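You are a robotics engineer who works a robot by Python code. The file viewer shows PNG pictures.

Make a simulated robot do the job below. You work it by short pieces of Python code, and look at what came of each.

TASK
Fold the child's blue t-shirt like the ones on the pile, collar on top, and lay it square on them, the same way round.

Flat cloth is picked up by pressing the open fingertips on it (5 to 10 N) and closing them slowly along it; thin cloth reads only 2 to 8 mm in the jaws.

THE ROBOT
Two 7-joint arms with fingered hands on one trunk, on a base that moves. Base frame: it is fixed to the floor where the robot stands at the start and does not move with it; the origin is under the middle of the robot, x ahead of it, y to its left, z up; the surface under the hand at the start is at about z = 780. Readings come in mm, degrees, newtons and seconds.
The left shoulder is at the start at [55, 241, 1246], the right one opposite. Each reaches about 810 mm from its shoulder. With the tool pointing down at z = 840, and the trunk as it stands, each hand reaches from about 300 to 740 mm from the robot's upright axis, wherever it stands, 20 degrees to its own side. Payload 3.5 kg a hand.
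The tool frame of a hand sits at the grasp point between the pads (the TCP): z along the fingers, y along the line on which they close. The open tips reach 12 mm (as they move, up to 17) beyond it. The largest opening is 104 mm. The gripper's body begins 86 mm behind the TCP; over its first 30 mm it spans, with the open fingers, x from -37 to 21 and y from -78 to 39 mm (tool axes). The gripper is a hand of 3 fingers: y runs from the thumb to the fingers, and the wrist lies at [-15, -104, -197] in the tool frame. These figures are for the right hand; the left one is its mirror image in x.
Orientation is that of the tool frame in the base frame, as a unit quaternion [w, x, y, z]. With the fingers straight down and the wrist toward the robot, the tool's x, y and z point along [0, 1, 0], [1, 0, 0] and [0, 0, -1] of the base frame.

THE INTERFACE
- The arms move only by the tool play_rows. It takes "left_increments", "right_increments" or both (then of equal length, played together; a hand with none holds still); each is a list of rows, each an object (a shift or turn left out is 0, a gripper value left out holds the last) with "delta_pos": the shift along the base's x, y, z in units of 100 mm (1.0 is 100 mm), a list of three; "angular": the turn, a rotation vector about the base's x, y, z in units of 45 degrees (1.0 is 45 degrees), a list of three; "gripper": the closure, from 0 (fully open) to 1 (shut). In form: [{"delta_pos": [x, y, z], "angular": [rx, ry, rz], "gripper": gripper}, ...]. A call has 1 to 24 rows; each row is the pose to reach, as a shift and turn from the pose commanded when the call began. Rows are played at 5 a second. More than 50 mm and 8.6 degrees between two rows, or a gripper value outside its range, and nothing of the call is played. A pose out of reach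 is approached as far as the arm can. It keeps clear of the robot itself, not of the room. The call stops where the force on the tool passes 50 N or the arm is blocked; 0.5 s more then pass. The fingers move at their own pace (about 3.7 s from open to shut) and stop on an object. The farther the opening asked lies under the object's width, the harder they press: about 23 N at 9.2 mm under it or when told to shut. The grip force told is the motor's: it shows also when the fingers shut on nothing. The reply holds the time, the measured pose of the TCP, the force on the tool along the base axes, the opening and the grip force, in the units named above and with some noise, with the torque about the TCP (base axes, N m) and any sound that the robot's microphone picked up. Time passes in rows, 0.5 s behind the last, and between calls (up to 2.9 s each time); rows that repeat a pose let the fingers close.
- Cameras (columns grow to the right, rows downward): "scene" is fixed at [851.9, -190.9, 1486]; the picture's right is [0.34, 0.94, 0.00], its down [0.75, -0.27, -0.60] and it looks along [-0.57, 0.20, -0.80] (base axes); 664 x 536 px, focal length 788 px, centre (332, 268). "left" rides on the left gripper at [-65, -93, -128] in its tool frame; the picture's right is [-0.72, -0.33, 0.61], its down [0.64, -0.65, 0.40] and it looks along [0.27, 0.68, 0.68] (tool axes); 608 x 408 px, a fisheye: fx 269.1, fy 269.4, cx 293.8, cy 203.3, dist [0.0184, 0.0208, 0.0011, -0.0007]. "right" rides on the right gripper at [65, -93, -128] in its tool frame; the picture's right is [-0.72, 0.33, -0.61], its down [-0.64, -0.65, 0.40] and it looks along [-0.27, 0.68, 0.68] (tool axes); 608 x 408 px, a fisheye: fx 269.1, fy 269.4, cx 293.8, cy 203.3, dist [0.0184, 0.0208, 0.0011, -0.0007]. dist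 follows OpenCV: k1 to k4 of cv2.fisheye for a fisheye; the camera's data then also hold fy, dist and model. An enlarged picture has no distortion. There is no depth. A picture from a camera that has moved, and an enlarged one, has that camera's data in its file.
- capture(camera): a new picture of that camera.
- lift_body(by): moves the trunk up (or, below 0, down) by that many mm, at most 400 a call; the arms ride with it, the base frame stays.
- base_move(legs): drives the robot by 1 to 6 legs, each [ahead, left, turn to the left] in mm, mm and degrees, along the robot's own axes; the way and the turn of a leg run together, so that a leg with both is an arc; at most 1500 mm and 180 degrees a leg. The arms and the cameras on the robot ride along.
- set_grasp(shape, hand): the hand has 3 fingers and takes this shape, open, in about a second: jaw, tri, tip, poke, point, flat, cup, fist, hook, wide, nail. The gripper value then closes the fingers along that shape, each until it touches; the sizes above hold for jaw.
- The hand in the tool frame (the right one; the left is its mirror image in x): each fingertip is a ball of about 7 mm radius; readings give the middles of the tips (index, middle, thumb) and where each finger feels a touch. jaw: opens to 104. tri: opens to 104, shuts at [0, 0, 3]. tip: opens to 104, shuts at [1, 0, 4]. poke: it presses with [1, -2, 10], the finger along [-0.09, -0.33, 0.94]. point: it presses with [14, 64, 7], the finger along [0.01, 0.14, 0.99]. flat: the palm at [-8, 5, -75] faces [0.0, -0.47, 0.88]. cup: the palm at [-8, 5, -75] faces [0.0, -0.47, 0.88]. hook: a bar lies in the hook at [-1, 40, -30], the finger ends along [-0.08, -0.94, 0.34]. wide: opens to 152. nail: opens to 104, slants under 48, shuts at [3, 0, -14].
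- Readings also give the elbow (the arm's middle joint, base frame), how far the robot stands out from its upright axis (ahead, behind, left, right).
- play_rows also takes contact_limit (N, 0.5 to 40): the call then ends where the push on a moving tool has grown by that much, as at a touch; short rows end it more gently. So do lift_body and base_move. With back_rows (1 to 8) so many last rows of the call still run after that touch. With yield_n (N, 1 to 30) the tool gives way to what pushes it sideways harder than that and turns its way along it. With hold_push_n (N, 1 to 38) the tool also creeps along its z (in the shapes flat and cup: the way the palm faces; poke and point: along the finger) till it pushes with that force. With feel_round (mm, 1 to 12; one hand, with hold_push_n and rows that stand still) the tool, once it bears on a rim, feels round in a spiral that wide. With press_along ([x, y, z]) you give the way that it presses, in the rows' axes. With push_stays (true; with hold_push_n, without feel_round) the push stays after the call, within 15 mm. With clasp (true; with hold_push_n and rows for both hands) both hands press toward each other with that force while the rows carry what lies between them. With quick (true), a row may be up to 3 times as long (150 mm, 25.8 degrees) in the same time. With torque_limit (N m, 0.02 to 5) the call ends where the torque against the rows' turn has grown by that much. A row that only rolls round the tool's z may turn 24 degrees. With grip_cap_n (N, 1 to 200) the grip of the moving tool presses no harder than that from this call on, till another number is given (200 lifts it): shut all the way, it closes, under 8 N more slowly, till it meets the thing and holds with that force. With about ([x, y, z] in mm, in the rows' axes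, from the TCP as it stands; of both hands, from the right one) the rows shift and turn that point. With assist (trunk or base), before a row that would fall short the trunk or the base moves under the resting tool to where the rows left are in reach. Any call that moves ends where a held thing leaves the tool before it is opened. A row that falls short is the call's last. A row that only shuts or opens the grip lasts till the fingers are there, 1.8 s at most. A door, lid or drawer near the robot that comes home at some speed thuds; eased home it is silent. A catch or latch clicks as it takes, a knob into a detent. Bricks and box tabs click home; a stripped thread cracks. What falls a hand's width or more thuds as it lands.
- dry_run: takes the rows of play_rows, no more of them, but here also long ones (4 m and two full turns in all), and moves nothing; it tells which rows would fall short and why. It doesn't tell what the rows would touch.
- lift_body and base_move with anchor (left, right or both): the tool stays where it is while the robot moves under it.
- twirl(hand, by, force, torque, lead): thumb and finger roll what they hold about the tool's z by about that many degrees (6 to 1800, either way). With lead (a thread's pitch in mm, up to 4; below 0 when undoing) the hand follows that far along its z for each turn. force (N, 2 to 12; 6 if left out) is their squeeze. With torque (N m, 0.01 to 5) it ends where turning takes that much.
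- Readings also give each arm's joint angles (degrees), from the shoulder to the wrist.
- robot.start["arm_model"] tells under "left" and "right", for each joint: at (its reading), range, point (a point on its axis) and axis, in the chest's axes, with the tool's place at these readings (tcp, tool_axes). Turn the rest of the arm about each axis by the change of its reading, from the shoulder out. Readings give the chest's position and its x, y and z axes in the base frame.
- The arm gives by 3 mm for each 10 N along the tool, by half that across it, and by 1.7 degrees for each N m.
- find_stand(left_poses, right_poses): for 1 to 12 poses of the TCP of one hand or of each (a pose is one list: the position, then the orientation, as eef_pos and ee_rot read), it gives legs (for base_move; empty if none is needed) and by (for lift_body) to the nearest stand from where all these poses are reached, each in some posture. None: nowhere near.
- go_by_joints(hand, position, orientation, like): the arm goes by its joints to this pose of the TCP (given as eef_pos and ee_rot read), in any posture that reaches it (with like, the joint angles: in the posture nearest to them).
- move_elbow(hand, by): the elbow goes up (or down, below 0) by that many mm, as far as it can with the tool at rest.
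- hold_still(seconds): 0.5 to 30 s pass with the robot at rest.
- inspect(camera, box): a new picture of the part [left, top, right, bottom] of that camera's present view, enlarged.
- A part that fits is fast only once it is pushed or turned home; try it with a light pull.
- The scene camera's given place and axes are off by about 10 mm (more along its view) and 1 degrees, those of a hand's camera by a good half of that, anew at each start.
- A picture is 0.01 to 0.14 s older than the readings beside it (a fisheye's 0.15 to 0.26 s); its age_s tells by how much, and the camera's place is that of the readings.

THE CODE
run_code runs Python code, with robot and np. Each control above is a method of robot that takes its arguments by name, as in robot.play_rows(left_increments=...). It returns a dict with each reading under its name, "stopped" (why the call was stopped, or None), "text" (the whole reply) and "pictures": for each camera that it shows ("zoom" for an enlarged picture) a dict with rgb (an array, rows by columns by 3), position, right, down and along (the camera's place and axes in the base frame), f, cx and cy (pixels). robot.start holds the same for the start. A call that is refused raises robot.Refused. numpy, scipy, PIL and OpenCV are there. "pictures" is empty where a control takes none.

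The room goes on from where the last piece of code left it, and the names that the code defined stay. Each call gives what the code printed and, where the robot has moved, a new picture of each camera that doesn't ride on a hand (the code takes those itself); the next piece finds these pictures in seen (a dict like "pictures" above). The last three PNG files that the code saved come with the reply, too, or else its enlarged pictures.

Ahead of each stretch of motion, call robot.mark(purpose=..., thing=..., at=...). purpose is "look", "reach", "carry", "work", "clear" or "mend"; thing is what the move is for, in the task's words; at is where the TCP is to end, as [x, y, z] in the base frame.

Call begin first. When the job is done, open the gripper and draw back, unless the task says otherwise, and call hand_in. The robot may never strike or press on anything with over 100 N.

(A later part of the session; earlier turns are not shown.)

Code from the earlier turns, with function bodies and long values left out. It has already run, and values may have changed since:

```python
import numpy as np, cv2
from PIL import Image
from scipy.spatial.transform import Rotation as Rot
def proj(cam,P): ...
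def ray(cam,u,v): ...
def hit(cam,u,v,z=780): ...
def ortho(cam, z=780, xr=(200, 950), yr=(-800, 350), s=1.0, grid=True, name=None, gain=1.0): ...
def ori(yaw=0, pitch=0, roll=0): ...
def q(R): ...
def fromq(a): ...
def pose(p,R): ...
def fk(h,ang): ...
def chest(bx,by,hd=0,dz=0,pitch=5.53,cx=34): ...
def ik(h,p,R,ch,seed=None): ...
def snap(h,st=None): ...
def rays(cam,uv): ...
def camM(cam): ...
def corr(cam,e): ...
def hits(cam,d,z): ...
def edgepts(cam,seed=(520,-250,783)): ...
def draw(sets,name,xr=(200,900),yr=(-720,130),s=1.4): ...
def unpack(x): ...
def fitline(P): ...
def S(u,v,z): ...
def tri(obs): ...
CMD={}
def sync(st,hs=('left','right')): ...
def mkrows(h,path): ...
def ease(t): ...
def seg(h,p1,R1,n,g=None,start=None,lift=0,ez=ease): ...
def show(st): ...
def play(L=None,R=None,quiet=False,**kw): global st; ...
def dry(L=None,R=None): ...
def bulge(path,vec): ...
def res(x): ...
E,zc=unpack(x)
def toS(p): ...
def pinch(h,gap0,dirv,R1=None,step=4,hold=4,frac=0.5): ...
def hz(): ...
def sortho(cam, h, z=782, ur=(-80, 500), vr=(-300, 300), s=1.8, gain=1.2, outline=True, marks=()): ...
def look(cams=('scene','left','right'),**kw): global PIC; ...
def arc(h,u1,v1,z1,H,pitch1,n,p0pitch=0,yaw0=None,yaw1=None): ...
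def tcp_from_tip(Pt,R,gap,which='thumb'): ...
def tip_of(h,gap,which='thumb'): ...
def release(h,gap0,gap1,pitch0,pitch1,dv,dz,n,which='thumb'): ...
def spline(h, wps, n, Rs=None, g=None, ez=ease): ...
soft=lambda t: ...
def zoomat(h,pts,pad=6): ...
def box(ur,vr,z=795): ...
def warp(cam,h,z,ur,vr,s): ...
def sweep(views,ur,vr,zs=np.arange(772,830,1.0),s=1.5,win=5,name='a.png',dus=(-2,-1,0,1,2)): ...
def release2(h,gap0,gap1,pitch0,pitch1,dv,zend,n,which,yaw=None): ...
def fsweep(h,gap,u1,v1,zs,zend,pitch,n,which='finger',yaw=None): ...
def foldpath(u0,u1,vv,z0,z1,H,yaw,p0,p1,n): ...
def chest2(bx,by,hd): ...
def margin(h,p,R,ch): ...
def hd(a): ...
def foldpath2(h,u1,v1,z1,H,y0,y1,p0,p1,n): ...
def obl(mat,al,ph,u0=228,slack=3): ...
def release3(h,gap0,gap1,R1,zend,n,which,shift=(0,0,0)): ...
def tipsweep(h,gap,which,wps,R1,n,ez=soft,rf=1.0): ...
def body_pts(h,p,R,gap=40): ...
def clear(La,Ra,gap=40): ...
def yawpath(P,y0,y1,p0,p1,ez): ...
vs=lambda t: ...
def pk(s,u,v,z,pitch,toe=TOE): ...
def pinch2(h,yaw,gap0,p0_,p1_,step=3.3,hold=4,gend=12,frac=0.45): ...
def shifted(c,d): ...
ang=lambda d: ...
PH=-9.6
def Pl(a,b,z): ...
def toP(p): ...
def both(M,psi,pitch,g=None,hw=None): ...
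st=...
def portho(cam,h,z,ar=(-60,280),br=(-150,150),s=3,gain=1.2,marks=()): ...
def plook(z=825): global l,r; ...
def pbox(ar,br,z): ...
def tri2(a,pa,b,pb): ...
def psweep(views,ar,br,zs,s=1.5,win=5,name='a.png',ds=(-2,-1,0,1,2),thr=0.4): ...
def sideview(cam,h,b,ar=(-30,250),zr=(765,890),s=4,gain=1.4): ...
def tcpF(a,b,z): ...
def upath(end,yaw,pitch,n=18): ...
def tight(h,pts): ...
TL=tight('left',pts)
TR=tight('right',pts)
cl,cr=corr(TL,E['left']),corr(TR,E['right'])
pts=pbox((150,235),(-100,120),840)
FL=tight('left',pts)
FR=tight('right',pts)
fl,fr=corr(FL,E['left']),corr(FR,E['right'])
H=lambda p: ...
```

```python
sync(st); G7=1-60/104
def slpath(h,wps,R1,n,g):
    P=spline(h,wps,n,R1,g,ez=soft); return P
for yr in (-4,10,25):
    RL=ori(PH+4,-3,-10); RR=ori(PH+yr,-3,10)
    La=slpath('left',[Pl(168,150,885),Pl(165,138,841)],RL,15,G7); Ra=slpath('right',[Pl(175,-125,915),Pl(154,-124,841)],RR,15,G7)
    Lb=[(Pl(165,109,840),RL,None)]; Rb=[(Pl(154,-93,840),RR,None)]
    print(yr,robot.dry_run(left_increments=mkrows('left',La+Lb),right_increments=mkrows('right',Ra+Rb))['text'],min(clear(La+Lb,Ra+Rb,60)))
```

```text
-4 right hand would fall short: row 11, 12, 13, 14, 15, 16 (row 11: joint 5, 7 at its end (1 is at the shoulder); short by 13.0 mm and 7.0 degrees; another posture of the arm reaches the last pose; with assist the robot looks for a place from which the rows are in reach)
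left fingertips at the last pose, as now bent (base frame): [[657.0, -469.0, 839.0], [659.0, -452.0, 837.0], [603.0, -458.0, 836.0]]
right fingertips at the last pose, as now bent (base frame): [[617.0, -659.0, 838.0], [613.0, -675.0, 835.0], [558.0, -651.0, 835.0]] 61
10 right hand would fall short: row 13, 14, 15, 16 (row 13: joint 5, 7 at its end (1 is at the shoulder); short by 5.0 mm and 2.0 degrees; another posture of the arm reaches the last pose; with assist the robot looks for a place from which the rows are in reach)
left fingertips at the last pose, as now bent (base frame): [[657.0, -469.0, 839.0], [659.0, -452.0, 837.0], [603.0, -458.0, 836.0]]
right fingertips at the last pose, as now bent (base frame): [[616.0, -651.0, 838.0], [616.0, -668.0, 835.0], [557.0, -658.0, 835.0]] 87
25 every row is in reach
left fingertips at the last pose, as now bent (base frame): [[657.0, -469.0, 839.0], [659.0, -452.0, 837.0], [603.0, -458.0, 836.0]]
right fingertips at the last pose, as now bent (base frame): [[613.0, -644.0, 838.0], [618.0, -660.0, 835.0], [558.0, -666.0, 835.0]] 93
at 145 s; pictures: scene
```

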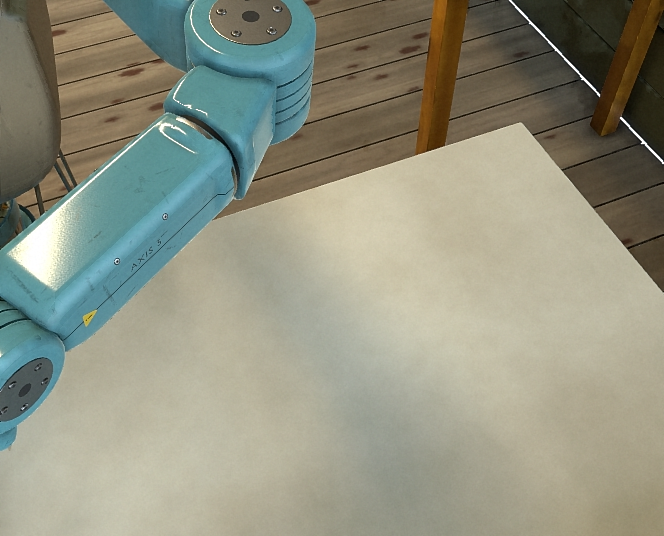

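```python
RL=ori(PH+4,-3,-10); RR=ori(PH+80,-25)
tF=lambda a,b,z: tcp_from_tip(Pl(a,b,z),RR,3,'finger')
La=slpath('left',[Pl(168,150,885),Pl(165,134,840)],RL,13,G7); Ra=slpath('right',[tF(185,-118,910),tF(170,-114,836)],RR,13,0.97)
for i in range(1,10):
    t=ease(i/9); La.append((Pl(165,134-26*t,840),RL,G7)); Ra.append((tF(170,-114+27*t,836),RR,0.97))
txt=robot.dry_run(left_increments=mkrows('left',La),right_increments=mkrows('right',Ra))['text']; print(txt,min(clear(La,Ra,60)))
print([toP(p+R.apply([0,9,3])).round().tolist() for p,R,_ in Ra[6:14]])
robot.mark(purpose='work',thing="square the folded blue t-shirt on the pile",at=[float(a) for a in La[-1][0]])
if 'every row is in reach' in txt:
    play(La,Ra)
    zr_=zoomat('right',pbox((20,220),(-95,100),835)); zl_=zoomat('left',pbox((60,230),(-90,110),835))
    Image.fromarray(np.clip(np.hstack([zl_['rgb'],zr_['rgb']])*1.25,0,255).astype(np.uint8)).save('b.png')
```

```text
every row is in reach
left fingertips at the last pose, as now bent (base frame): [[657.0, -470.0, 839.0], [659.0, -453.0, 837.0], [603.0, -459.0, 836.0]]
right fingertips at the last pose, as now bent (base frame): [[604.0, -635.0, 843.0], [620.0, -641.0, 843.0], [592.0, -688.0, 819.0]] 95
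[[185.0, -118.0, 905.0], [181.0, -118.0, 892.0], [178.0, -118.0, 879.0], [175.0, -118.0, 866.0], [173.0, -117.0, 854.0], [171.0, -115.0, 844.0], [170.0, -114.0, 836.0], [170.0, -113.0, 836.0]]
t 149.9 stopped None
left [630.7, -460.4, 839.9] F [0.3, 0.0, 0.3] T [0.01, 0.07, -0.02] gap 58.3 gf 0.1 tips [[-5.5, 36.9, 3.5], [11.1, 36.8, 3.6], [0.3, -38.6, 3.3]] 
    J [85.0, 25.0, -88.4, 90.0, 39.1, -63.0, 79.5] elb [407.0, -147.0, 1058.0] err [-0.   1.1 -0.1] [ 0.2 -0.1 -0.1]
right [600.7, -663.9, 834.7] F [-2.0, -0.2, 0.3] T [-0.01, -0.14, -0.24] gap 3.2 gf 0.0 tips [[6.0, 9.1, 3.9], [-11.0, 7.1, 3.4], [-0.2, -9.2, 3.0]] 
    J [89.0, 38.0, -103.2, 60.8, -16.9, 48.0, 84.8] elb [302.0, -886.0, 1076.0] err [ 0.6 -0.8 -0.4] [-0.2  0.5  0.1]
  | left joints allow a turn about the tool's z of: [40.0, -90.0]
  | right joints allow a turn about the tool's z of: [210.0, -30.0]
  | trunk travel left (down, up): [-232.0, 522.0]
  | robot x, y, heading: [10.8, -448.3, -6.4]
  | chest position: [78.4, -456.1, 1138.5]
  | chest axes: [[0.9767, -0.1038, -0.1878], [0.1057, 0.9944, 0.0], [0.1868, -0.0198, 0.9822]]
at 150 s; pictures: scene, b.png
```

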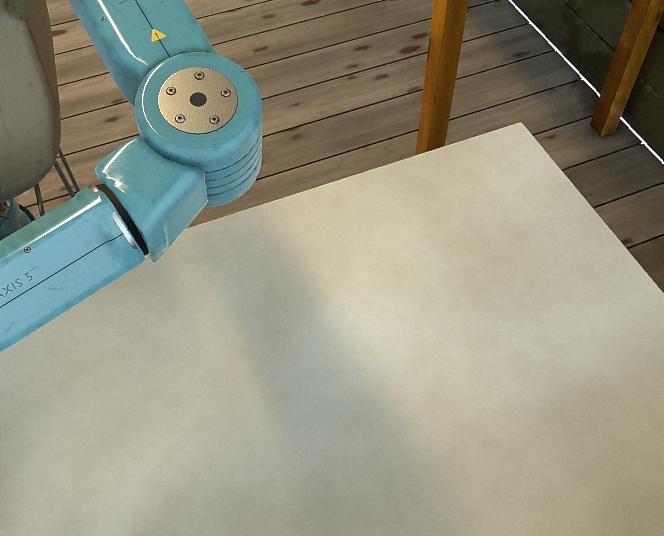

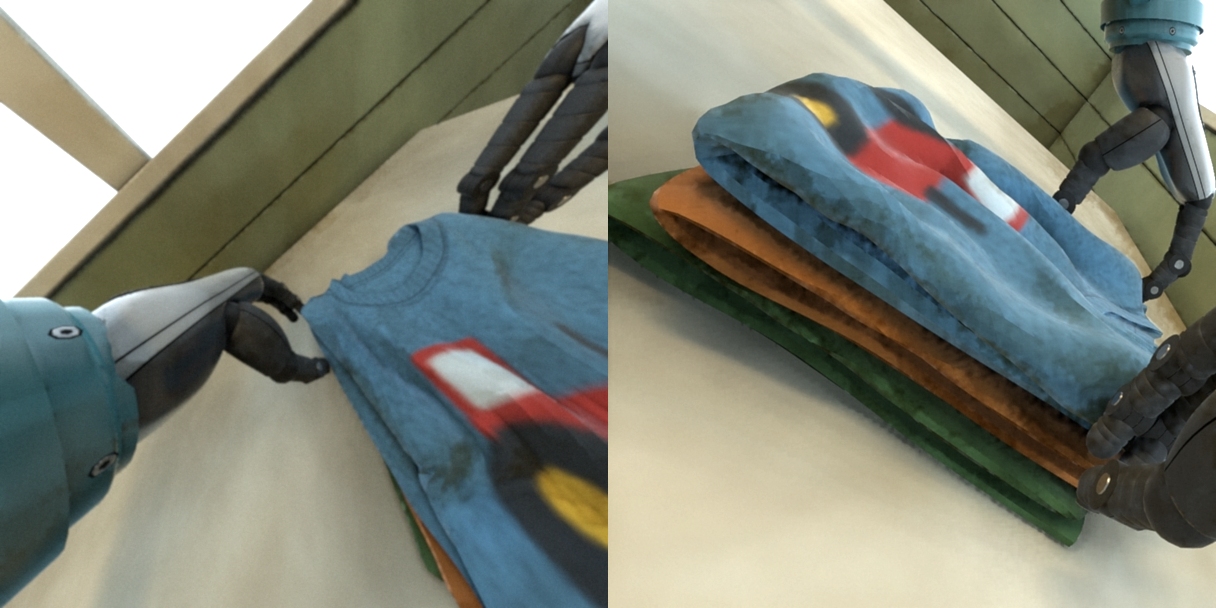

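```python
print(CMD)
for h in ['left','right']:
    print(h, toP(CMD[h][0]))
```

```text
{'left': [array([ 630.70037076, -461.5292712 ,  840.        ]), Rotation.from_matrix(array([[ 0.10514507,  0.99386348,  0.03434978],
                            [ 0.97922082, -0.09744917, -0.17784893],
                            [-0.1734102 ,  0.05233596, -0.98345811]]))], 'right': [array([ 600.10095132, -663.08398326,  835.12666814]), Rotation.from_matrix(array([[-0.94205745,  0.30402237,  0.14176796],
                            [ 0.33545157,  0.85379401,  0.39813068],
                            [ 0.        ,  0.42261826, -0.90630779]]))]}
left [165. 108. 840.]
right [168.44212041 -95.83517417 835.12666814]
at 150 s; pictures: none, as the robot has not moved
```

```python
def path2(h,wps,R1,n,g0,g1,rot_start=0.2,g_start=0.35):
    P=spline(h,wps,n,None,None,ez=soft); R0_=CMD[h][1]; dv=(R1*R0_.inv()).as_rotvec(); out=[]
    for i,(p,_,_) in enumerate(P,1):
        u=i/n; s=np.clip((u-rot_start)/(1-rot_start),0,1); t=np.clip((u-g_start)/(1-g_start),0,1)
        out.append((p,Rot.from_rotvec(dv*soft(s))*R0_,g0+(g1-g0)*t))
    return out
print({k:st[k] for k in st if 'open' in k or 'grip' in k})
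gl=1-58/104; gr=1-3/104
Lp=path2('left',[Pl(165,130,846),Pl(165,155,890),Pl(165,175,975)],ori(PH-20,-8),20,gl,0)
Rp=path2('right',[Pl(168,-116,840),Pl(172,-135,885),Pl(190,-110,975)],ori(PH+74,0),20,gr,0)
for a,b in zip(Lp,Rp): print(np.round(toP(a[0])),round(a[2],2),np.round(toP(b[0])),round(b[2],2))
dry(Lp,Rp)
print(st['text'])
```

```text
{'left_grip_force': 0.1, 'right_grip_force': 0.0}
[165. 112. 840.] 0.44 [ 168. -100.  835.] 0.97
[165. 117. 841.] 0.44 [ 168. -105.  836.] 0.97
[165. 122. 843.] 0.44 [ 168. -110.  838.] 0.97
[165. 127. 845.] 0.44 [ 168. -115.  840.] 0.97
[165. 133. 848.] 0.44 [ 169. -120.  843.] 0.97
[165. 138. 853.] 0.44 [ 169. -124.  849.] 0.97
[165. 143. 861.] 0.44 [ 170. -129.  858.] 0.97
[165. 147. 870.] 0.41 [ 171. -132.  869.] 0.9
[165. 151. 880.] 0.37 [ 172. -135.  880.] 0.82
[165. 155. 890.] 0.34 [ 172. -135.  890.] 0.75
[165. 159. 900.] 0.31 [ 173. -134.  900.] 0.67
[165. 162. 910.] 0.27 [ 175. -133.  910.] 0.6
[165. 165. 920.] 0.24 [ 176. -132.  920.] 0.52
[165. 167. 930.] 0.2 [ 179. -130.  930.] 0.45
[165. 169. 939.] 0.17 [ 181. -127.  939.] 0.37
[165. 171. 948.] 0.14 [ 183. -124.  948.] 0.3
[165. 173. 956.] 0.1 [ 185. -120.  956.] 0.22
[165. 174. 963.] 0.07 [ 187. -117.  964.] 0.15
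[165. 174. 970.] 0.03 [ 189. -113.  970.] 0.07
[165. 175. 975.] 0.0 [ 190. -110.  975.] 0.0
every row is in reach
left fingertips at the last pose, as now bent (base frame): [[671.0, -418.0, 976.0], [680.0, -403.0, 977.0], [610.0, -376.0, 967.0]]
right fingertips at the last pose, as now bent (base frame): [[618.0, -670.0, 971.0], [633.0, -679.0, 970.0], [616.0, -689.0, 972.0]]
t: 149.9
left_eef_pos: [630.7, -460.4, 839.9]
left_ee_rot: [0.077, 0.74, 0.667, -0.045]
left_wrist_force: [0.3, 0.0, 0.3]
left_ft_torque: [0.01, 0.07, -0.02]
left_finger_gap: 58.3
left_grip_force: 0.1
left_shape: jaw
left_fingertips: [[-5.5, 36.9, 3.5], [11.1, 36.8, 3.6], [0.3, -38.6, 3.3]]
left_joint angles: [85.0, 25.0, -88.4, 90.0, 39.1, -63.0, 79.5]
left_elbow: [407.0, -147.0, 1058.0]
right_eef_pos: [600.7, -663.9, 834.7]
right_ee_rot: [0.033, 0.166, 0.963, 0.211]
right_wrist_force: [-2.0, -0.2, 0.3]
right_ft_torque: [-0.01, -0.14, -0.24]
right_finger_gap: 3.2
right_grip_force: 0.0
right_shape: jaw
right_fingertips: [[6.0, 9.1, 3.9], [-11.0, 7.1, 3.4], [-0.2, -9.2, 3.0]]
right_joint angles: [89.0, 38.0, -103.2, 60.8, -16.9, 48.0, 84.8]
right_elbow: [302.0, -886.0, 1076.0]
left joints allow a turn about the tool's z of: [40.0, -90.0]
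right joints allow a turn about the tool's z of: [210.0, -30.0]
trunk travel left (down, up): [-232.0, 522.0]
robot x, y, heading: [10.8, -448.3, -6.4]
stands out: [680.0, 240.0, 400.0, 470.0]
chest position: [78.4, -456.1, 1138.5]
chest axes: [[0.9767, -0.1038, -0.1878], [0.1057, 0.9944, 0.0], [0.1868, -0.0198, 0.9822]]
at 150 s; pictures: scene
```

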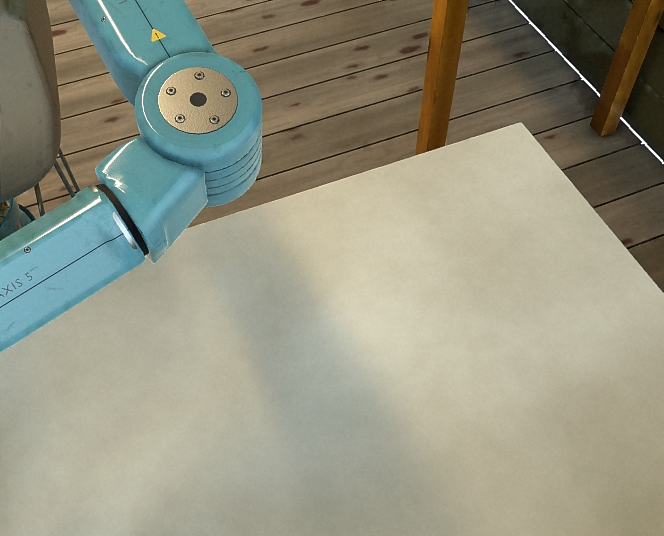

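```python
Rp=path2('right',[Pl(168,-116,840),Pl(174,-132,888),Pl(203,-75,975)],ori(PH+72,3),20,gr,0)
Lp=path2('left',[Pl(165,130,846),Pl(165,155,890),Pl(165,175,965)],ori(PH-25,-8),20,gl,0)
r=robot.dry_run(left_increments=mkrows('left',Lp),right_increments=mkrows('right',Rp))['text']; print(r[:200])
if 'every row' in r:
    robot.mark(purpose='clear',thing='blue t-shirt on the pile',at=[float(v) for v in Rp[-1][0]])
    play(Lp,Rp)
    zr_=zoomat('right',pbox((-15,240),(-115,115),830)); Image.fromarray(portho(zr_,'right',838)).save('a.png')
    Image.fromarray(snap('right')['rgb']).save('b.png')
    Image.fromarray(snap('left')['rgb']).save('c.png')
```

```text
every row is in reach
left fingertips at the last pose, as now bent (base frame): [[669.0, -421.0, 966.0], [679.0, -407.0, 967.0], [612.0, -374.0, 957.0]]
right fingertips at the last pose, as now ben
t 154.3 stopped None
left [642.2, -395.0, 965.0] F [0.1, 0.2, 0.0] T [-0.04, 0.04, -0.03] gap 98.5 gf 0.2 tips [[-7.1, 58.5, 2.4], [11.2, 59.3, 4.1], [0.3, -59.4, 1.7]] 
    J [100.1, 40.1, -87.1, 96.7, 65.2, -53.5, 35.9] elb [389.0, -74.0, 1134.1] err [0.3 0.5 0. ] [-0.1 -0.1  0. ]
right [638.0, -648.3, 974.4] F [-0.1, -0.2, -0.6] T [0.08, -0.05, 0.02] gap 94.3 gf 0.1 tips [[6.2, 57.3, 2.6], [-10.9, 58.0, 4.2], [0.1, -59.5, 1.7]] 
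    J [120.4, 20.4, -125.6, 55.6, -31.2, 55.8, 126.8] elb [342.0, -810.0, 1217.0] err [ 0.4  0.  -0.6] [-0.2  0.4  0. ]
  | left joints allow a turn about the tool's z of: [90.0, -140.0]
  | right joints allow a turn about the tool's z of: [30.0, -20.0]
  | trunk travel left (down, up): [-232.0, 522.0]
  | robot x, y, heading: [10.8, -448.4, -6.4]
  | chest position: [78.3, -456.2, 1138.9]
  | chest axes: [[0.9768, -0.1039, -0.1875], [0.1057, 0.9944, 0.0], [0.1864, -0.0198, 0.9823]]
at 155 s; pictures: scene, a.png, b.png, c.png
```

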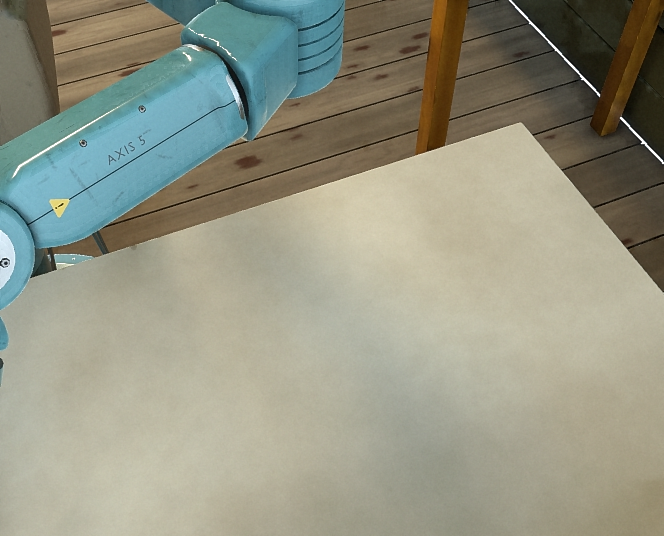

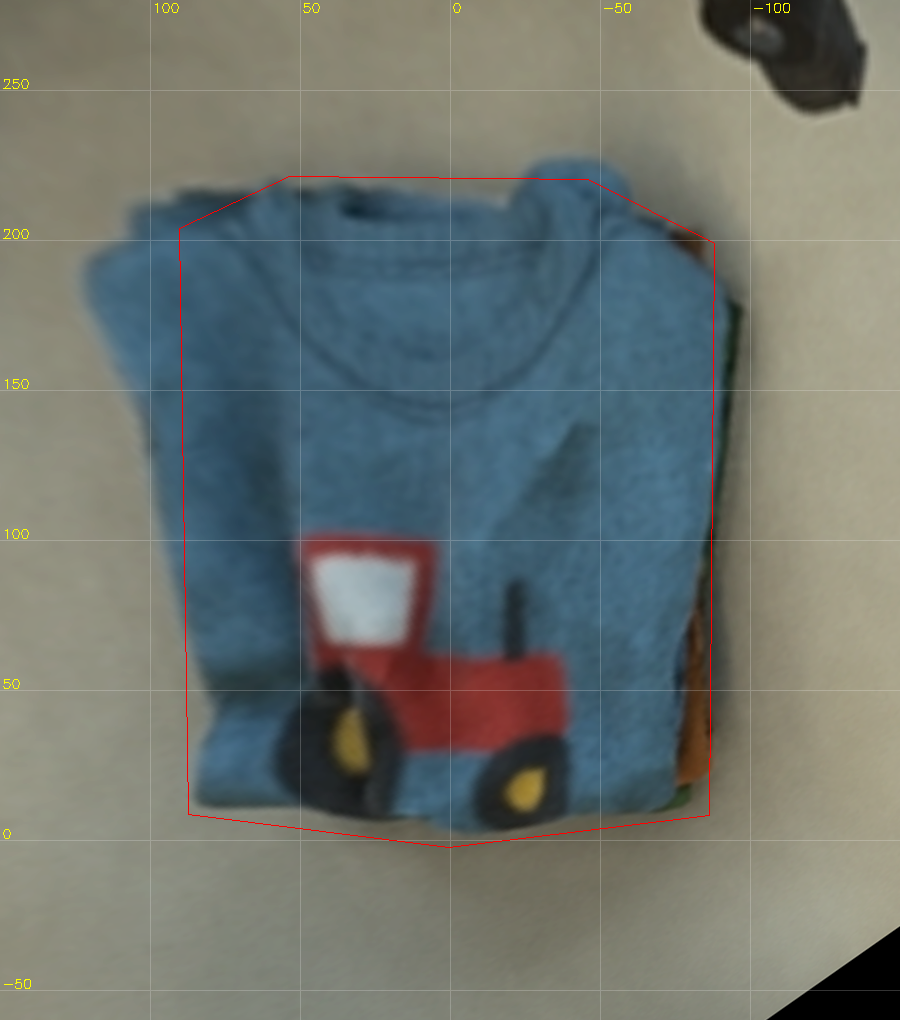

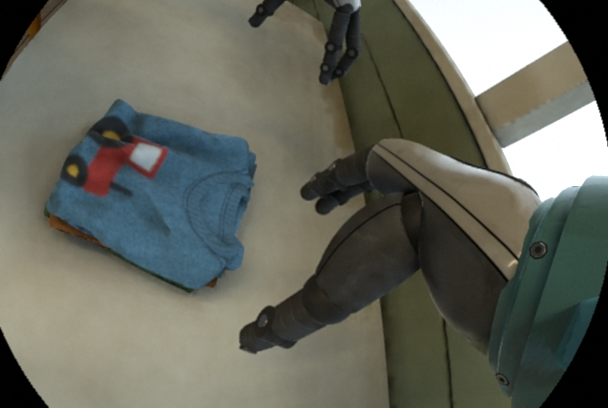

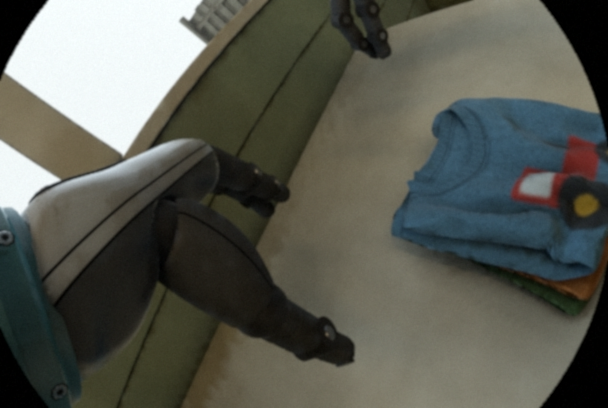

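```python
zr_=zoomat('right',pbox((-10,240),(-105,125),835),pad=10)
zl_=zoomat('left',pbox((0,240),(-95,125),835)+pbox((0,240),(-95,125),800),pad=10)
Image.fromarray(zr_['rgb']).save('a.png'); Image.fromarray(zl_['rgb']).save('b.png')
print(zr_['rgb'].shape, zl_['rgb'].shape, toP(zr_['position']), toP(zl_['position']))
Image.fromarray(portho(zl_,'left',838)).save('c.png')
```

```text
(608, 608, 3) (608, 608, 3) [ 115.42177995 -135.54948437 1109.        ] [  38.30875581  162.66668137 1078.5       ]
at 155 s; pictures: a.png, b.png, c.png
```

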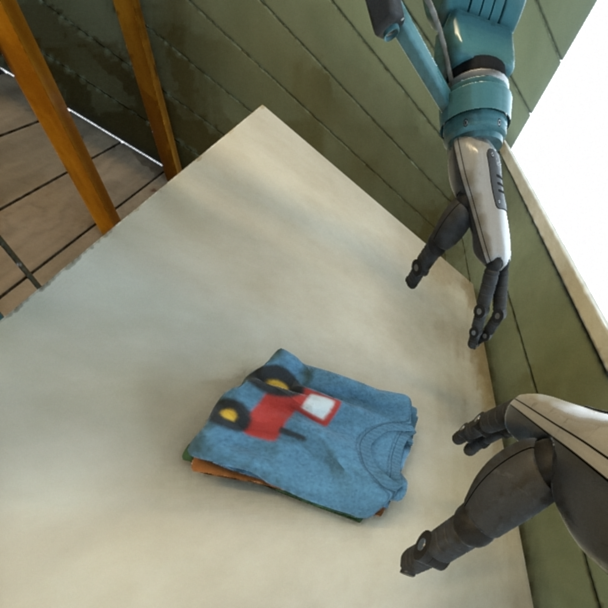

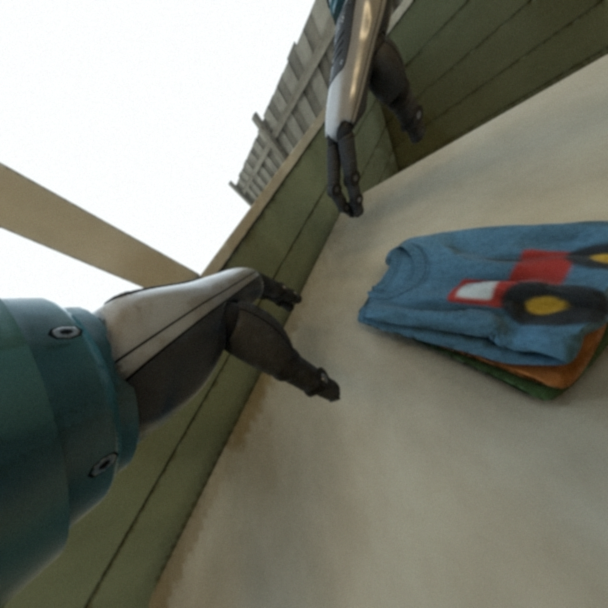

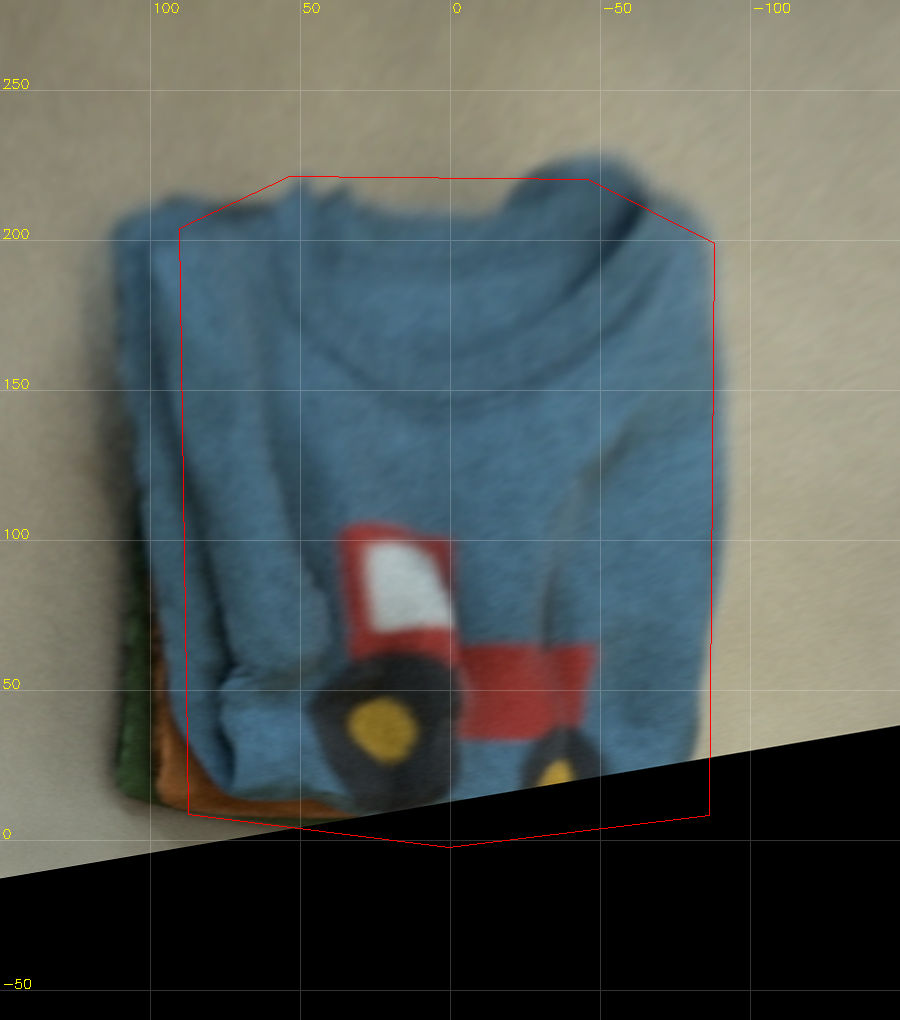

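Request:
hand_in()

```text
Handed in.
```

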